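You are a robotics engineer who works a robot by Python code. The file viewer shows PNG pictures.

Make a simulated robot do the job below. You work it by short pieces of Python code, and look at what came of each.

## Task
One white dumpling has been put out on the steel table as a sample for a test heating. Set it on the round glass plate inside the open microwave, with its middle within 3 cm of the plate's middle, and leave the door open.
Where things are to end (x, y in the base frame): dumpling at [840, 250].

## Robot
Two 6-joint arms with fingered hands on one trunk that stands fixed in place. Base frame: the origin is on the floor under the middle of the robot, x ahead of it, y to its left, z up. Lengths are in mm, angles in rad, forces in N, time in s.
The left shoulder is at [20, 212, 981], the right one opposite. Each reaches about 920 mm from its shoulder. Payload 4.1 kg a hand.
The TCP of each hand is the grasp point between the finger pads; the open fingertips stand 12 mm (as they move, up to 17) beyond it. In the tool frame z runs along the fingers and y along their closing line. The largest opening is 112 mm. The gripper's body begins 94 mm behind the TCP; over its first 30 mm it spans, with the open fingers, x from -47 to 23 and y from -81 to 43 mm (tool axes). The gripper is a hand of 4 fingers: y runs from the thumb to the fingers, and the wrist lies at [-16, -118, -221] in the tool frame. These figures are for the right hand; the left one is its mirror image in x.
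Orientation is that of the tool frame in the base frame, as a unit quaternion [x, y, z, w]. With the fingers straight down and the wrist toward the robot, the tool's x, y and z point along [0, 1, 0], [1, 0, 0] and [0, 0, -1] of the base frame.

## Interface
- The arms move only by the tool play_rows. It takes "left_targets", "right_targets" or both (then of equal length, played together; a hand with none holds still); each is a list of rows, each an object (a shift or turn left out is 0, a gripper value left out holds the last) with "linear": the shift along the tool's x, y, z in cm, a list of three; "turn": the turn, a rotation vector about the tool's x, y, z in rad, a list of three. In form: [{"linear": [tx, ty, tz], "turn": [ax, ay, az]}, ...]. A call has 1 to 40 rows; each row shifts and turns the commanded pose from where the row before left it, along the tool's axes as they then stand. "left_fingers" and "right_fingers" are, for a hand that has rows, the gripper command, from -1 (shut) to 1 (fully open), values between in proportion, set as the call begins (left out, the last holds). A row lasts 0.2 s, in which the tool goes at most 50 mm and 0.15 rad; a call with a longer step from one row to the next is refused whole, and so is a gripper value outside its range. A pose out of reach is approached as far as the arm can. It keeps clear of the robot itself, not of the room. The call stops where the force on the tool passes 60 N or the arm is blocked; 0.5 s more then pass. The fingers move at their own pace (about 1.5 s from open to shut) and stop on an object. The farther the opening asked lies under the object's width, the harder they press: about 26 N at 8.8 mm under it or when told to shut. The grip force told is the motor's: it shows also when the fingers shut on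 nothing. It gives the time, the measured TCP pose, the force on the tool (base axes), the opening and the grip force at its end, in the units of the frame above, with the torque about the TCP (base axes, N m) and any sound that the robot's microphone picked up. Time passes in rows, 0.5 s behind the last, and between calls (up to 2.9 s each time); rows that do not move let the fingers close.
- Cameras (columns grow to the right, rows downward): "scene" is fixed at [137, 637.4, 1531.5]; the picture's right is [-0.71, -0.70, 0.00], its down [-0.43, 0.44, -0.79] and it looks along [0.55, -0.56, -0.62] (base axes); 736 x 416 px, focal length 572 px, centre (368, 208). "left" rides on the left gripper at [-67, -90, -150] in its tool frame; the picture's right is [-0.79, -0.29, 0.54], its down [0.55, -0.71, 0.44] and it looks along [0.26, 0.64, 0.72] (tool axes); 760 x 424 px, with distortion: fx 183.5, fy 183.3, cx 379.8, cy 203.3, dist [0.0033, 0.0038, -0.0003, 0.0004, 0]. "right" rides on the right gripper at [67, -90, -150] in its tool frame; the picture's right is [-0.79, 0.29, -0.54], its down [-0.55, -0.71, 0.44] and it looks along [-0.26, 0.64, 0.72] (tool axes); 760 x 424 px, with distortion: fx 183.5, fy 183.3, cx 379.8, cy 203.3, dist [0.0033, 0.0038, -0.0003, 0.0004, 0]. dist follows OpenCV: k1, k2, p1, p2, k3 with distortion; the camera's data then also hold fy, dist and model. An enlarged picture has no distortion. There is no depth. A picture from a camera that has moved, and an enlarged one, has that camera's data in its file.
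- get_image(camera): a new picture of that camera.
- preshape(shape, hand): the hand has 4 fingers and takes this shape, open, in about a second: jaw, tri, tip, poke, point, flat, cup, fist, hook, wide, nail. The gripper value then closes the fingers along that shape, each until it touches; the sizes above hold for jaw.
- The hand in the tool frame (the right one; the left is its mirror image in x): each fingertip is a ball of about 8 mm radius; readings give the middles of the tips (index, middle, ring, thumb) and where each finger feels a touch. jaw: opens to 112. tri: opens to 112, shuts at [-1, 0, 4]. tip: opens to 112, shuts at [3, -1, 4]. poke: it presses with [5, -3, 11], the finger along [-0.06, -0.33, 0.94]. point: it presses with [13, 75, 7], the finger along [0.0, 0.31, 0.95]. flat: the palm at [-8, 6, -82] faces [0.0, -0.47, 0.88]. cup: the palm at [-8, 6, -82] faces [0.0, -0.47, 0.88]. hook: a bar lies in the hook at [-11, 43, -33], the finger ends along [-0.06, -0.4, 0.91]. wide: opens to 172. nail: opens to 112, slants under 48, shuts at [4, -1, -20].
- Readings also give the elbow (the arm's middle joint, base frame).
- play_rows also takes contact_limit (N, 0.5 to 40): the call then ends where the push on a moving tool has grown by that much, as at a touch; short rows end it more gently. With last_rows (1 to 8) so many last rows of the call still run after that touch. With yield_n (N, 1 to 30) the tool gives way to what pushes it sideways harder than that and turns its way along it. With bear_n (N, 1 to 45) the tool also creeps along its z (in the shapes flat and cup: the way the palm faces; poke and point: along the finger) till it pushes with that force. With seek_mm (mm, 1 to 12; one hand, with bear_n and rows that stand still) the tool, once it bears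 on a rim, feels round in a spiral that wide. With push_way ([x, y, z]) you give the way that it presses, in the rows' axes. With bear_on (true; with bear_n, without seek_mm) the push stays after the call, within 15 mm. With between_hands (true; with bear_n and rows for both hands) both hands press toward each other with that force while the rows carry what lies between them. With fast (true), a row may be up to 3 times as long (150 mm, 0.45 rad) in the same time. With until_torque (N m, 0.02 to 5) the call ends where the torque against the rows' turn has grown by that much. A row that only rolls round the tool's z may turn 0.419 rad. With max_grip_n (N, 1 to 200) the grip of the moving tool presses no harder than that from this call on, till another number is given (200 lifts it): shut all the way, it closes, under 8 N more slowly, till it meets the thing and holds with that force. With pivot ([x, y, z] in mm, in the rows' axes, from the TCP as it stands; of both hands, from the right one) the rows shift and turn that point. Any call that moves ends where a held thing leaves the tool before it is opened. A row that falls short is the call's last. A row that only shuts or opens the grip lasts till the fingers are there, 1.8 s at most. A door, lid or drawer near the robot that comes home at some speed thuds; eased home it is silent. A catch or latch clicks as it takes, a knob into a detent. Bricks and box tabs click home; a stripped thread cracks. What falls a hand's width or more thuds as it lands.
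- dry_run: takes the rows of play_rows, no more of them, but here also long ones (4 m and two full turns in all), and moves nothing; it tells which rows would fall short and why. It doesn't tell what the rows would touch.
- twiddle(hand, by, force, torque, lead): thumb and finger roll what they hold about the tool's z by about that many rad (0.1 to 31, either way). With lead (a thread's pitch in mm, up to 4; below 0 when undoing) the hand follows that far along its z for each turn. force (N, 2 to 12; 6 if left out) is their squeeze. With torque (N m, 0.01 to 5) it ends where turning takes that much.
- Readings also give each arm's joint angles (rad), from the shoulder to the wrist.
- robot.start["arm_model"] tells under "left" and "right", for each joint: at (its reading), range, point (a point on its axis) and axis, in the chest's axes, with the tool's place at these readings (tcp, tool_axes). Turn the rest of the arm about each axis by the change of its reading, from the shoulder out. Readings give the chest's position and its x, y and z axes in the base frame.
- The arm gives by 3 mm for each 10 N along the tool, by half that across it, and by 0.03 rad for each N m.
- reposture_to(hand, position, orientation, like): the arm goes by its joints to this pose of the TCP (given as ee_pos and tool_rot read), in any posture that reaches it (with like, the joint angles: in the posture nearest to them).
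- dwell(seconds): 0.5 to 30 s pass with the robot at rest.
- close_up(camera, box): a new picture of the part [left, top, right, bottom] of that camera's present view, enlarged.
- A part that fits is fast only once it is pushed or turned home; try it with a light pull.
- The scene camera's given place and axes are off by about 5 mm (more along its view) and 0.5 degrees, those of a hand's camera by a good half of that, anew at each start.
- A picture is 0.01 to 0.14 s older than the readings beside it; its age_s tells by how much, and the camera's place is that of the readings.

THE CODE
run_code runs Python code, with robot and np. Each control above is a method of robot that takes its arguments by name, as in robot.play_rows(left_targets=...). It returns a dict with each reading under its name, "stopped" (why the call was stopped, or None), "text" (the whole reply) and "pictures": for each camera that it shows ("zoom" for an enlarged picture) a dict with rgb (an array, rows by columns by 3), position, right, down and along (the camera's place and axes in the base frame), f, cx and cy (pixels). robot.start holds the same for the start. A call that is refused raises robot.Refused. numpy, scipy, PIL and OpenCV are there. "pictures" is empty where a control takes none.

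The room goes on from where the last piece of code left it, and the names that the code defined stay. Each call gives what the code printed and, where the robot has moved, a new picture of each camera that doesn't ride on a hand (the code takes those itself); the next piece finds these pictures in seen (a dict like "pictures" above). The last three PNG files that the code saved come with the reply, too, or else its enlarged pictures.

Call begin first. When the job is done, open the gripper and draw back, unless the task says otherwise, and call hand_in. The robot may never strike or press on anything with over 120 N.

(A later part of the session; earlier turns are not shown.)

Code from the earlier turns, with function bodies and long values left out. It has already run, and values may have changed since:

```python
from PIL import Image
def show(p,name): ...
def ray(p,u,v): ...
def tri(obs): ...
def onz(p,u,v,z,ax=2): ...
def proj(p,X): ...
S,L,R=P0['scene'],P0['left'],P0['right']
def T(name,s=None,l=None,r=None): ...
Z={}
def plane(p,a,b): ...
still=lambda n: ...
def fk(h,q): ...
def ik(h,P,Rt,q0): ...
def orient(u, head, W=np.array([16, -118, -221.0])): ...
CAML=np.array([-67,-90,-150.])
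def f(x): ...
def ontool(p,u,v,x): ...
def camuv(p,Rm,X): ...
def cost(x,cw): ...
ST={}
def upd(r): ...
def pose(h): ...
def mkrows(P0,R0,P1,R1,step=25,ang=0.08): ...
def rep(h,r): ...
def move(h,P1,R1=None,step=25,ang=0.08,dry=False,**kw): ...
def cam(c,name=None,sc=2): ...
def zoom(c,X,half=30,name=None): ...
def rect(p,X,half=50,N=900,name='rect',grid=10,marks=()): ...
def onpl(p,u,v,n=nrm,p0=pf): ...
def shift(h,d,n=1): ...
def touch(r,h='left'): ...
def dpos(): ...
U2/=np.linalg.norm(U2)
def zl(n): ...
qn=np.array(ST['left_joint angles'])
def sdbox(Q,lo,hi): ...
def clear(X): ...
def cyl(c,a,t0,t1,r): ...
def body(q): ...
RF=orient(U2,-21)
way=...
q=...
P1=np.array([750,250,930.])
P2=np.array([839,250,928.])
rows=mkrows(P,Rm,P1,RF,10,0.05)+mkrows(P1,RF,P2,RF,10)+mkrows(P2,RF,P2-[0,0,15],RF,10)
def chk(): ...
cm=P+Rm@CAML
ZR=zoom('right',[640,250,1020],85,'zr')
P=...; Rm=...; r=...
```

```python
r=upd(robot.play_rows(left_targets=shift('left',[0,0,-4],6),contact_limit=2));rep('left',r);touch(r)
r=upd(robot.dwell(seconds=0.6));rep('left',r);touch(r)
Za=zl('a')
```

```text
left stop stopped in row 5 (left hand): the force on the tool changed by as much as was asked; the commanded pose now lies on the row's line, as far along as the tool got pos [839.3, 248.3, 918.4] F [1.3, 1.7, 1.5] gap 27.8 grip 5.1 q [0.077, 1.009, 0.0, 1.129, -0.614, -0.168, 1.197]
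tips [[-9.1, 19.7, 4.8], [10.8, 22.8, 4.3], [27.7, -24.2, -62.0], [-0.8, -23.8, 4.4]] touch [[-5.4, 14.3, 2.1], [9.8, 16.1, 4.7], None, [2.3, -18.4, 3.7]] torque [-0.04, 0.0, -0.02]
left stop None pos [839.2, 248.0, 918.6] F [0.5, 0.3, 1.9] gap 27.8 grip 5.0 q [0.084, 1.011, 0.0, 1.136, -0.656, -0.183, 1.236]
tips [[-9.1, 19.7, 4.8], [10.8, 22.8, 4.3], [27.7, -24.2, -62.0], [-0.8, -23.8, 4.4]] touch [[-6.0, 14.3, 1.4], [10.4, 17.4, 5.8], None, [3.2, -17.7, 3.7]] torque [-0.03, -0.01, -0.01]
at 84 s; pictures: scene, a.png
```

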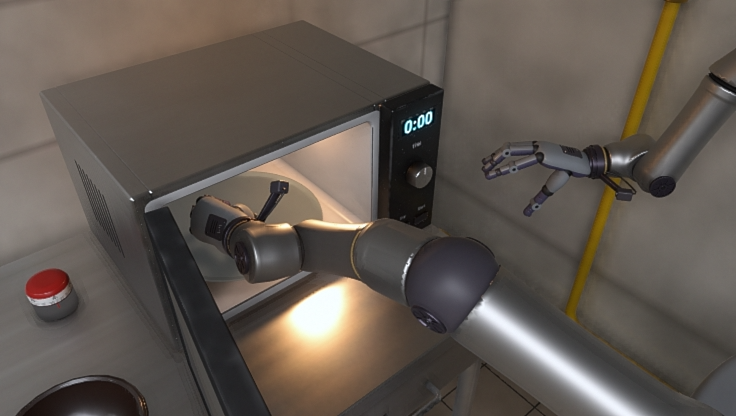

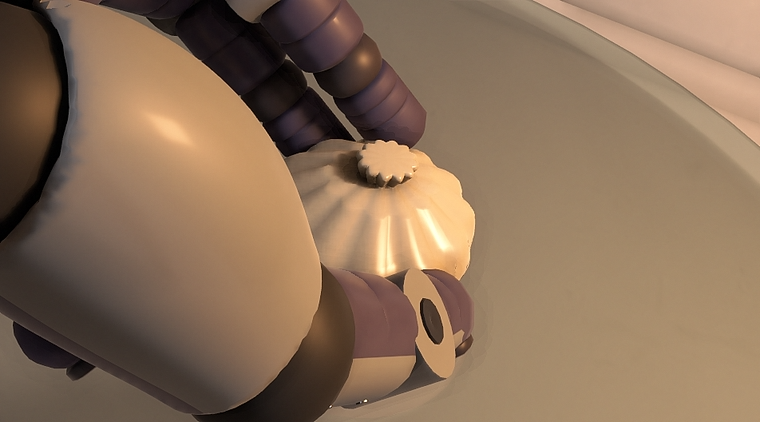

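```python
r=upd(robot.play_rows(left_targets=still(5),left_fingers=-0.2));rep('left',r);touch(r)
r=upd(robot.play_rows(left_targets=shift('left',[0,0,4],1)+still(3),left_fingers=0.0));rep('left',r);touch(r)
r=upd(robot.play_rows(left_targets=shift('left',[0,0,10],3)+still(3),left_fingers=0.55));rep('left',r);touch(r);chk()
P,Rm=pose('left')
for t in ST['left_fingertips']:print(P+Rm@np.array(t))
ZL=zoom('left',[840,249,915],70)
q=np.array(ST['left_joint angles'])
for X in ([800,256,932],[765,262,932],[700,255,935],[620,245,945]):
    q,e=ik('left',np.array(X),RF,q);print(X,q,{k:int(v) for k,v in clear(body(q)[0]).items()})
```

```text
left stop None pos [838.6, 248.0, 919.9] F [-0.9, 1.0, 2.7] gap 45.6 grip 0.1 q [0.082, 1.009, 0.0, 1.138, -0.653, -0.18, 1.234]
tips [[-9.4, 29.4, 4.0], [10.8, 29.1, 4.6], [27.4, -20.7, -44.6], [0.1, -32.6, 4.0]] touch [None, None, None, [5.4, -35.5, 12.8]] torque [-0.04, 0.11, -0.04]
left stop None pos [841.5, 247.7, 923.8] F [-0.7, -0.3, -0.1] gap 56.9 grip 0.0 q [0.08, 1.007, 0.0, 1.131, -0.663, -0.175, 1.244]
tips [[-9.2, 36.1, 4.2], [10.5, 36.0, 4.1], [27.4, -20.7, -44.6], [1.6, -37.3, 3.0]] touch None torque [0.02, 0.01, 0.0]
left stop None pos [841.0, 249.3, 932.6] F [-0.5, 0.4, -0.2] gap 84.4 grip 0.1 q [0.079, 0.995, 0.0, 1.131, -0.695, -0.164, 1.278]
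tips [[-11.3, 50.2, 4.3], [11.3, 51.1, 3.5], [27.4, -20.7, -44.6], [-0.1, -53.5, 2.2]] touch None torque [-0.04, 0.01, 0.01]
{'top': 27, 'left': 33, 'right': 130, 'floor': 14, 'table': 54, 'door': 52}
[887.37 266.8  947.08]
[882.82 280.84 929.92]
[795.02 281.73 934.25]
[797.68 219.43 922.69]
[800, 256, 932] [ 0.08  0.87  0.    1.35 -0.44 -0.24  1.01] {'top': 28, 'left': 31, 'right': 139, 'floor': 14, 'table': 54, 'door': 63}
[765, 262, 932] [ 0.09  0.78  0.    1.52 -0.36 -0.32  0.93] {'top': 36, 'left': 28, 'right': 145, 'floor': 14, 'table': 54, 'door': 66}
[700, 255, 935] [ 0.08  0.64  0.    1.81 -0.24 -0.46  0.8 ] {'top': 78, 'left': 40, 'right': 133, 'floor': 25, 'table': 57, 'door': 49}
[620, 245, 945] [ 0.06  0.47  0.    2.12 -0.16 -0.59  0.73] {'top': 89, 'left': 96, 'right': 136, 'floor': 57, 'table': 67, 'door': 71}
at 88 s; pictures: scene, z_left.png
```

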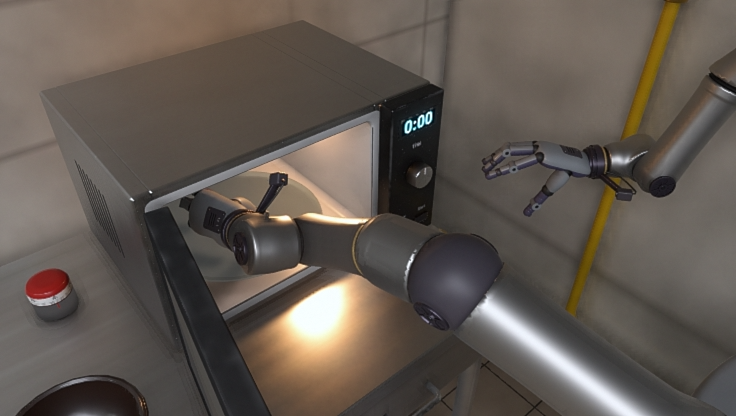

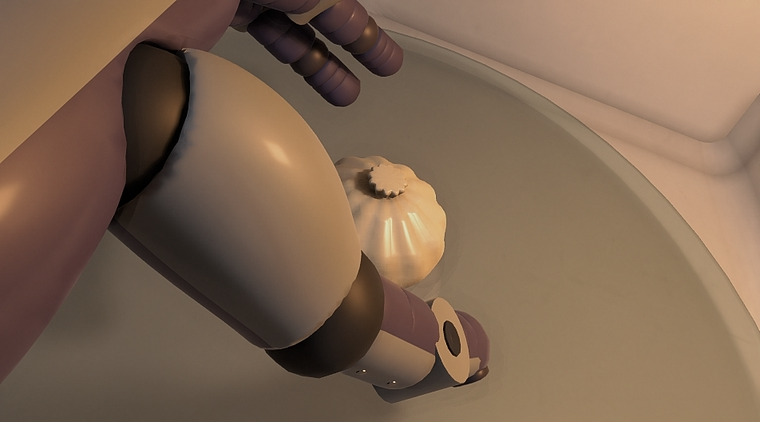

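```python
r=move('left',[765,259,932],RF,step=8,contact_limit=3);touch(r);chk()
ZLf=zoom('left',[840,249,915],50,'zf')
if r['stopped'] is None:
    r=move('left',[690,248,936],RF,step=12);chk()
    ZLf2=zoom('left',[840,249,915],45,'zf2')
if r['stopped'] is None:
    r=move('left',[560,215,960],orient(U2,0),step=14,ang=0.05);chk()
L7=cam('left')
```

```text
left stop None pos [764.4, 259.7, 932.5] F [-0.5, 0.0, -0.3] gap 84.4 grip 0.0 q [0.087, 0.784, 0.0, 1.524, -0.358, -0.326, 0.927]
  ang err 0.007
tips [[-11.3, 50.2, 4.3], [11.3, 51.1, 3.5], [27.4, -20.7, -44.6], [-0.1, -53.5, 2.2]] touch None torque [0.04, -0.02, 0.01]
{'top': 37, 'left': 30, 'right': 143, 'floor': 14, 'table': 54, 'door': 68}
left stop None pos [689.4, 247.1, 937.9] F [0.4, 0.4, -0.2] gap 84.5 grip 0.0 q [0.066, 0.621, 0.0, 1.843, -0.195, -0.464, 0.771]
  ang err 0.005
{'top': 78, 'left': 49, 'right': 125, 'floor': 29, 'table': 58, 'door': 53}
left stop None pos [559.6, 215.5, 957.5] F [0.2, -0.7, 0.3] gap 84.5 grip 0.2 q [-0.232, 0.41, 0.0, 2.257, 0.695, -0.871, 0.337]
  ang err 0.007
{'top': 133, 'left': 182, 'right': 132, 'floor': 137, 'table': 81, 'door': 144}
at 96 s; pictures: scene, zf.png, zf2.png, left.png
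```

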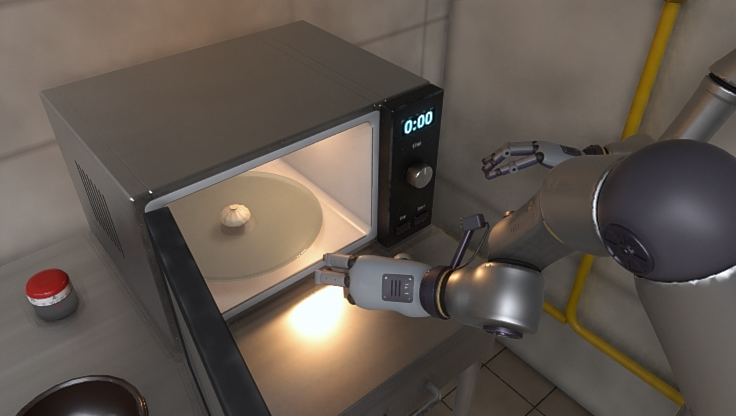

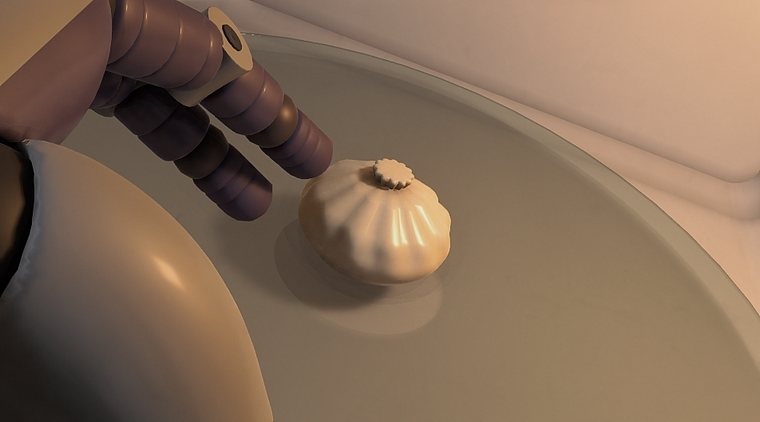

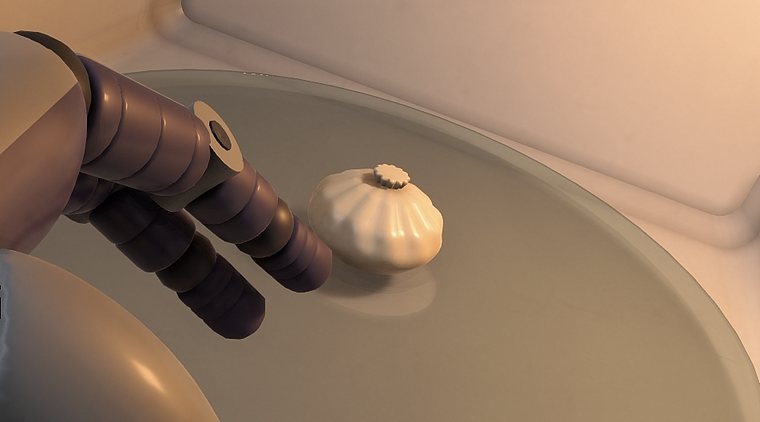

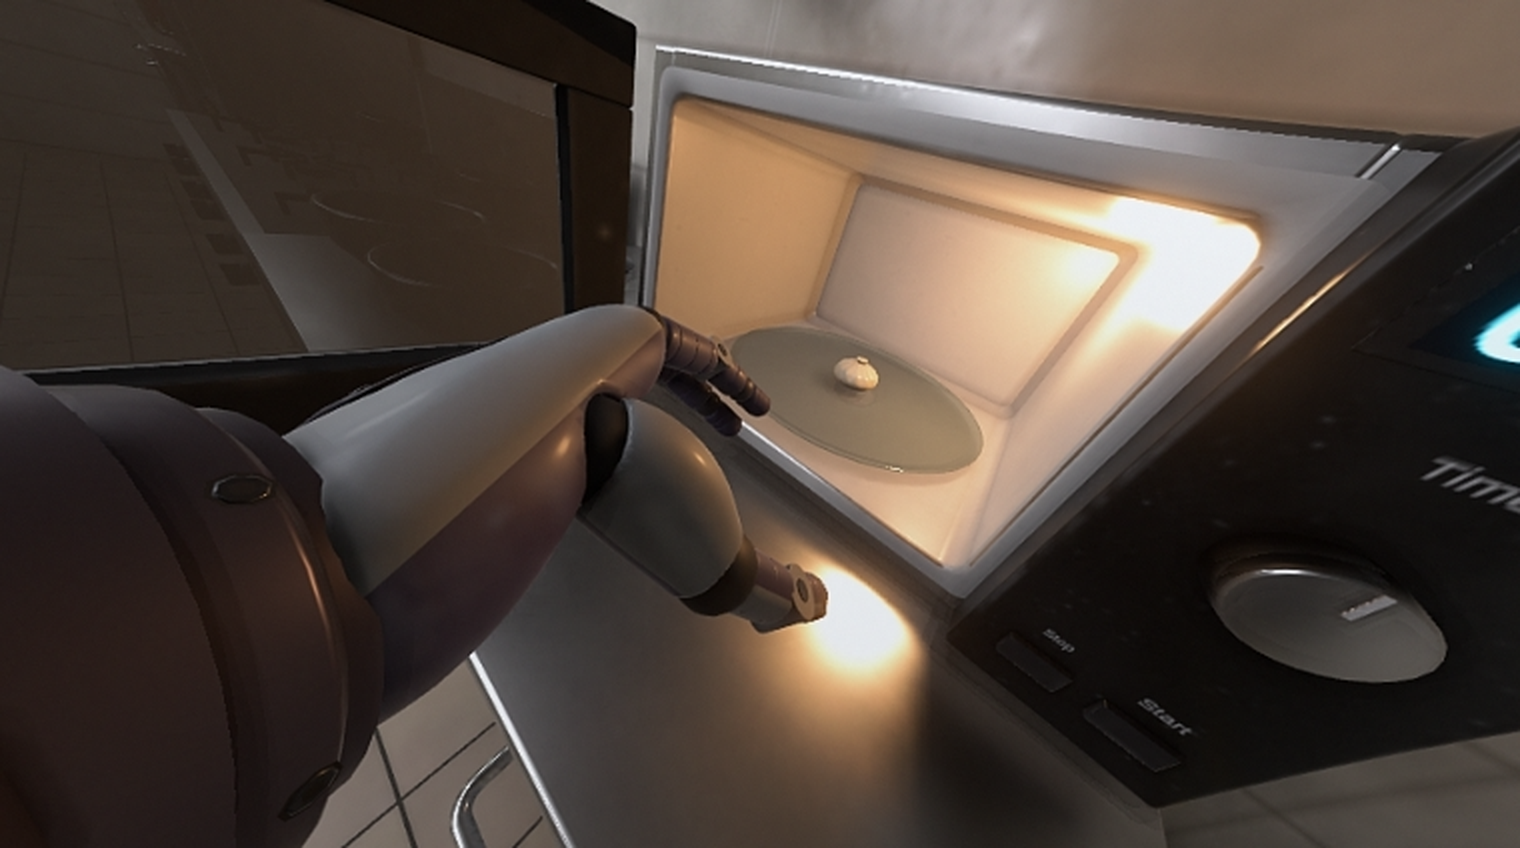

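```python
print('knob',tri([(ZL,387,179),(ZLf,394,172),(ZLf2,392,174)]),onz(ZLf,394,172,930.5))
r=move('left',[490,205,1010],orient(U2,12),step=14,ang=0.05,left_fingers=1);chk()
r=upd(robot.dwell(seconds=2))
ZS=zoom('scene',[840,250,915],35)
Sf=robot.get_image(camera='scene')['pictures']['scene']
Image.fromarray(np.vstack([S['rgb'],Sf['rgb']])).save('cmp.png')
print(proj(ZS,[840,250,930.5]))
```

```text
knob (array([836.75, 250.66, 933.41]), array([0.19, 0.47, 0.32])) [842.41 250.01 930.5 ]
left stop None pos [490.1, 204.0, 1011.1] F [0.2, -0.6, 0.2] gap 110.4 grip 0.0 q [-0.471, 0.253, 0.0, 2.321, 1.164, -1.052, 0.155]
  ang err 0.007
{'top': 174, 'left': 248, 'right': 178, 'floor': 237, 'table': 134, 'door': 197}
[365.51 168.6 ]
at 100 s; pictures: scene, z_scene.png, cmp.png
```

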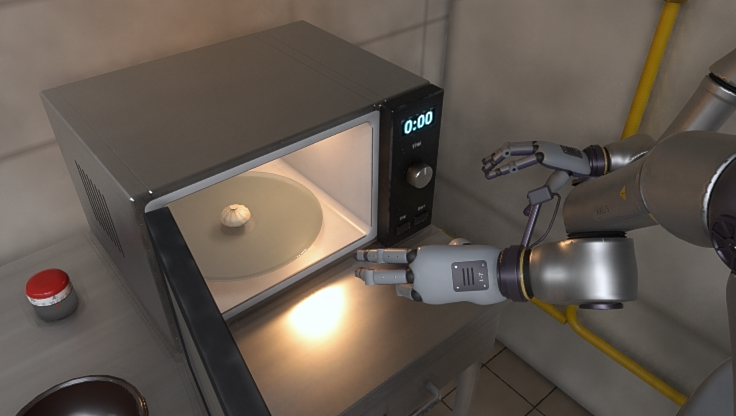

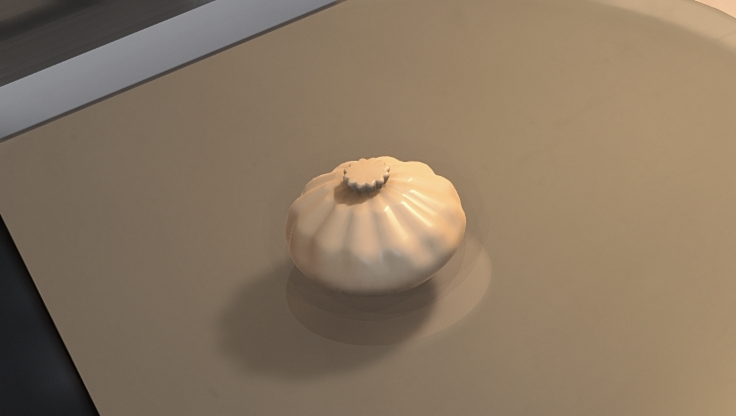

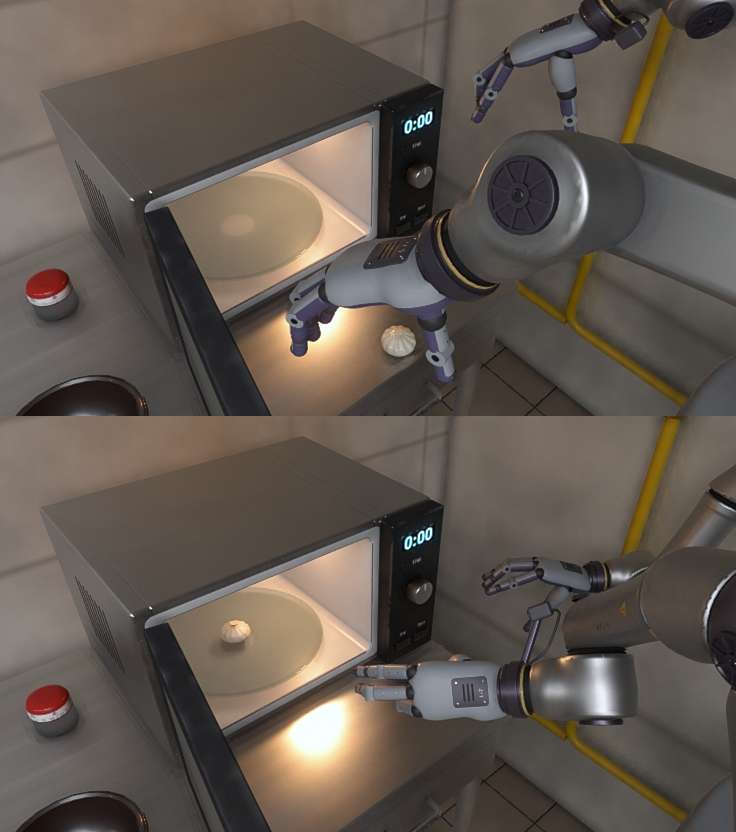

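```python
rect(ZS,[840,250,912],45,name='r1')
ZLz=zoom('left',[840,250,915],16,'zl');rect(ZLz,[840,250,915],45,name='r2')
rect(Z['scene'],[483,220,860],45,name='r0')
```

```text
at 100 s; pictures: zl.png, r2.png, r0.png
```

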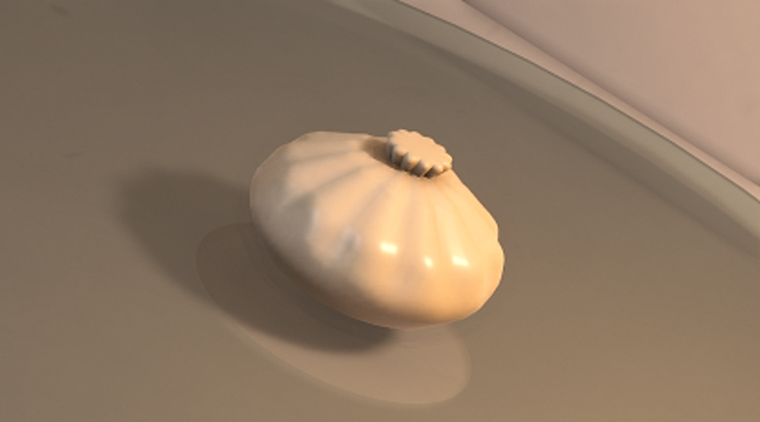

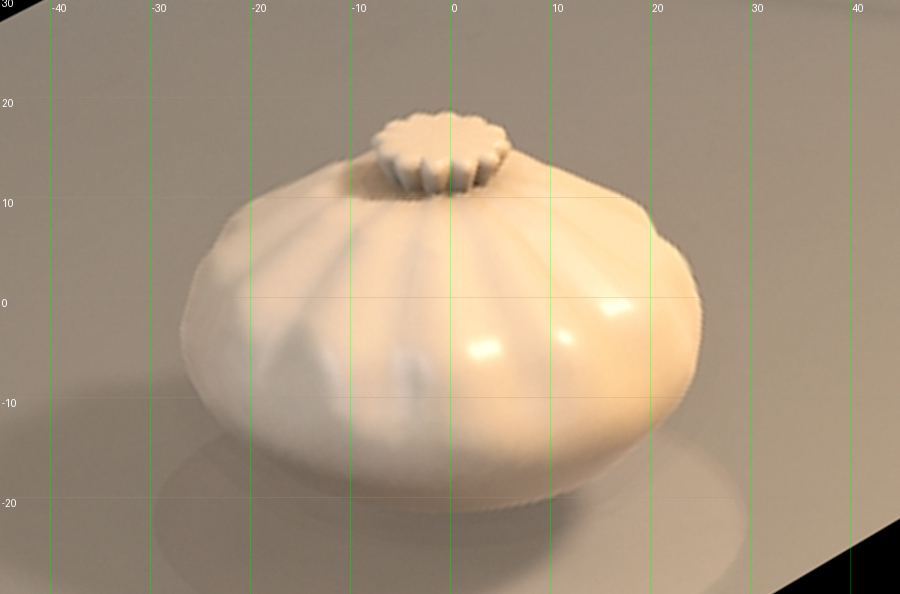

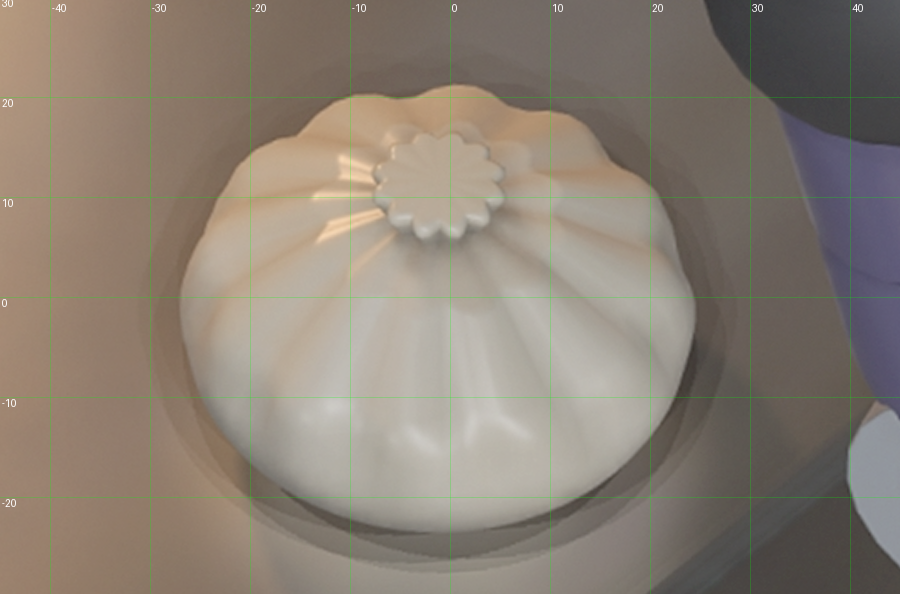

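Request:
hand_in()

```text
Handed in.
```

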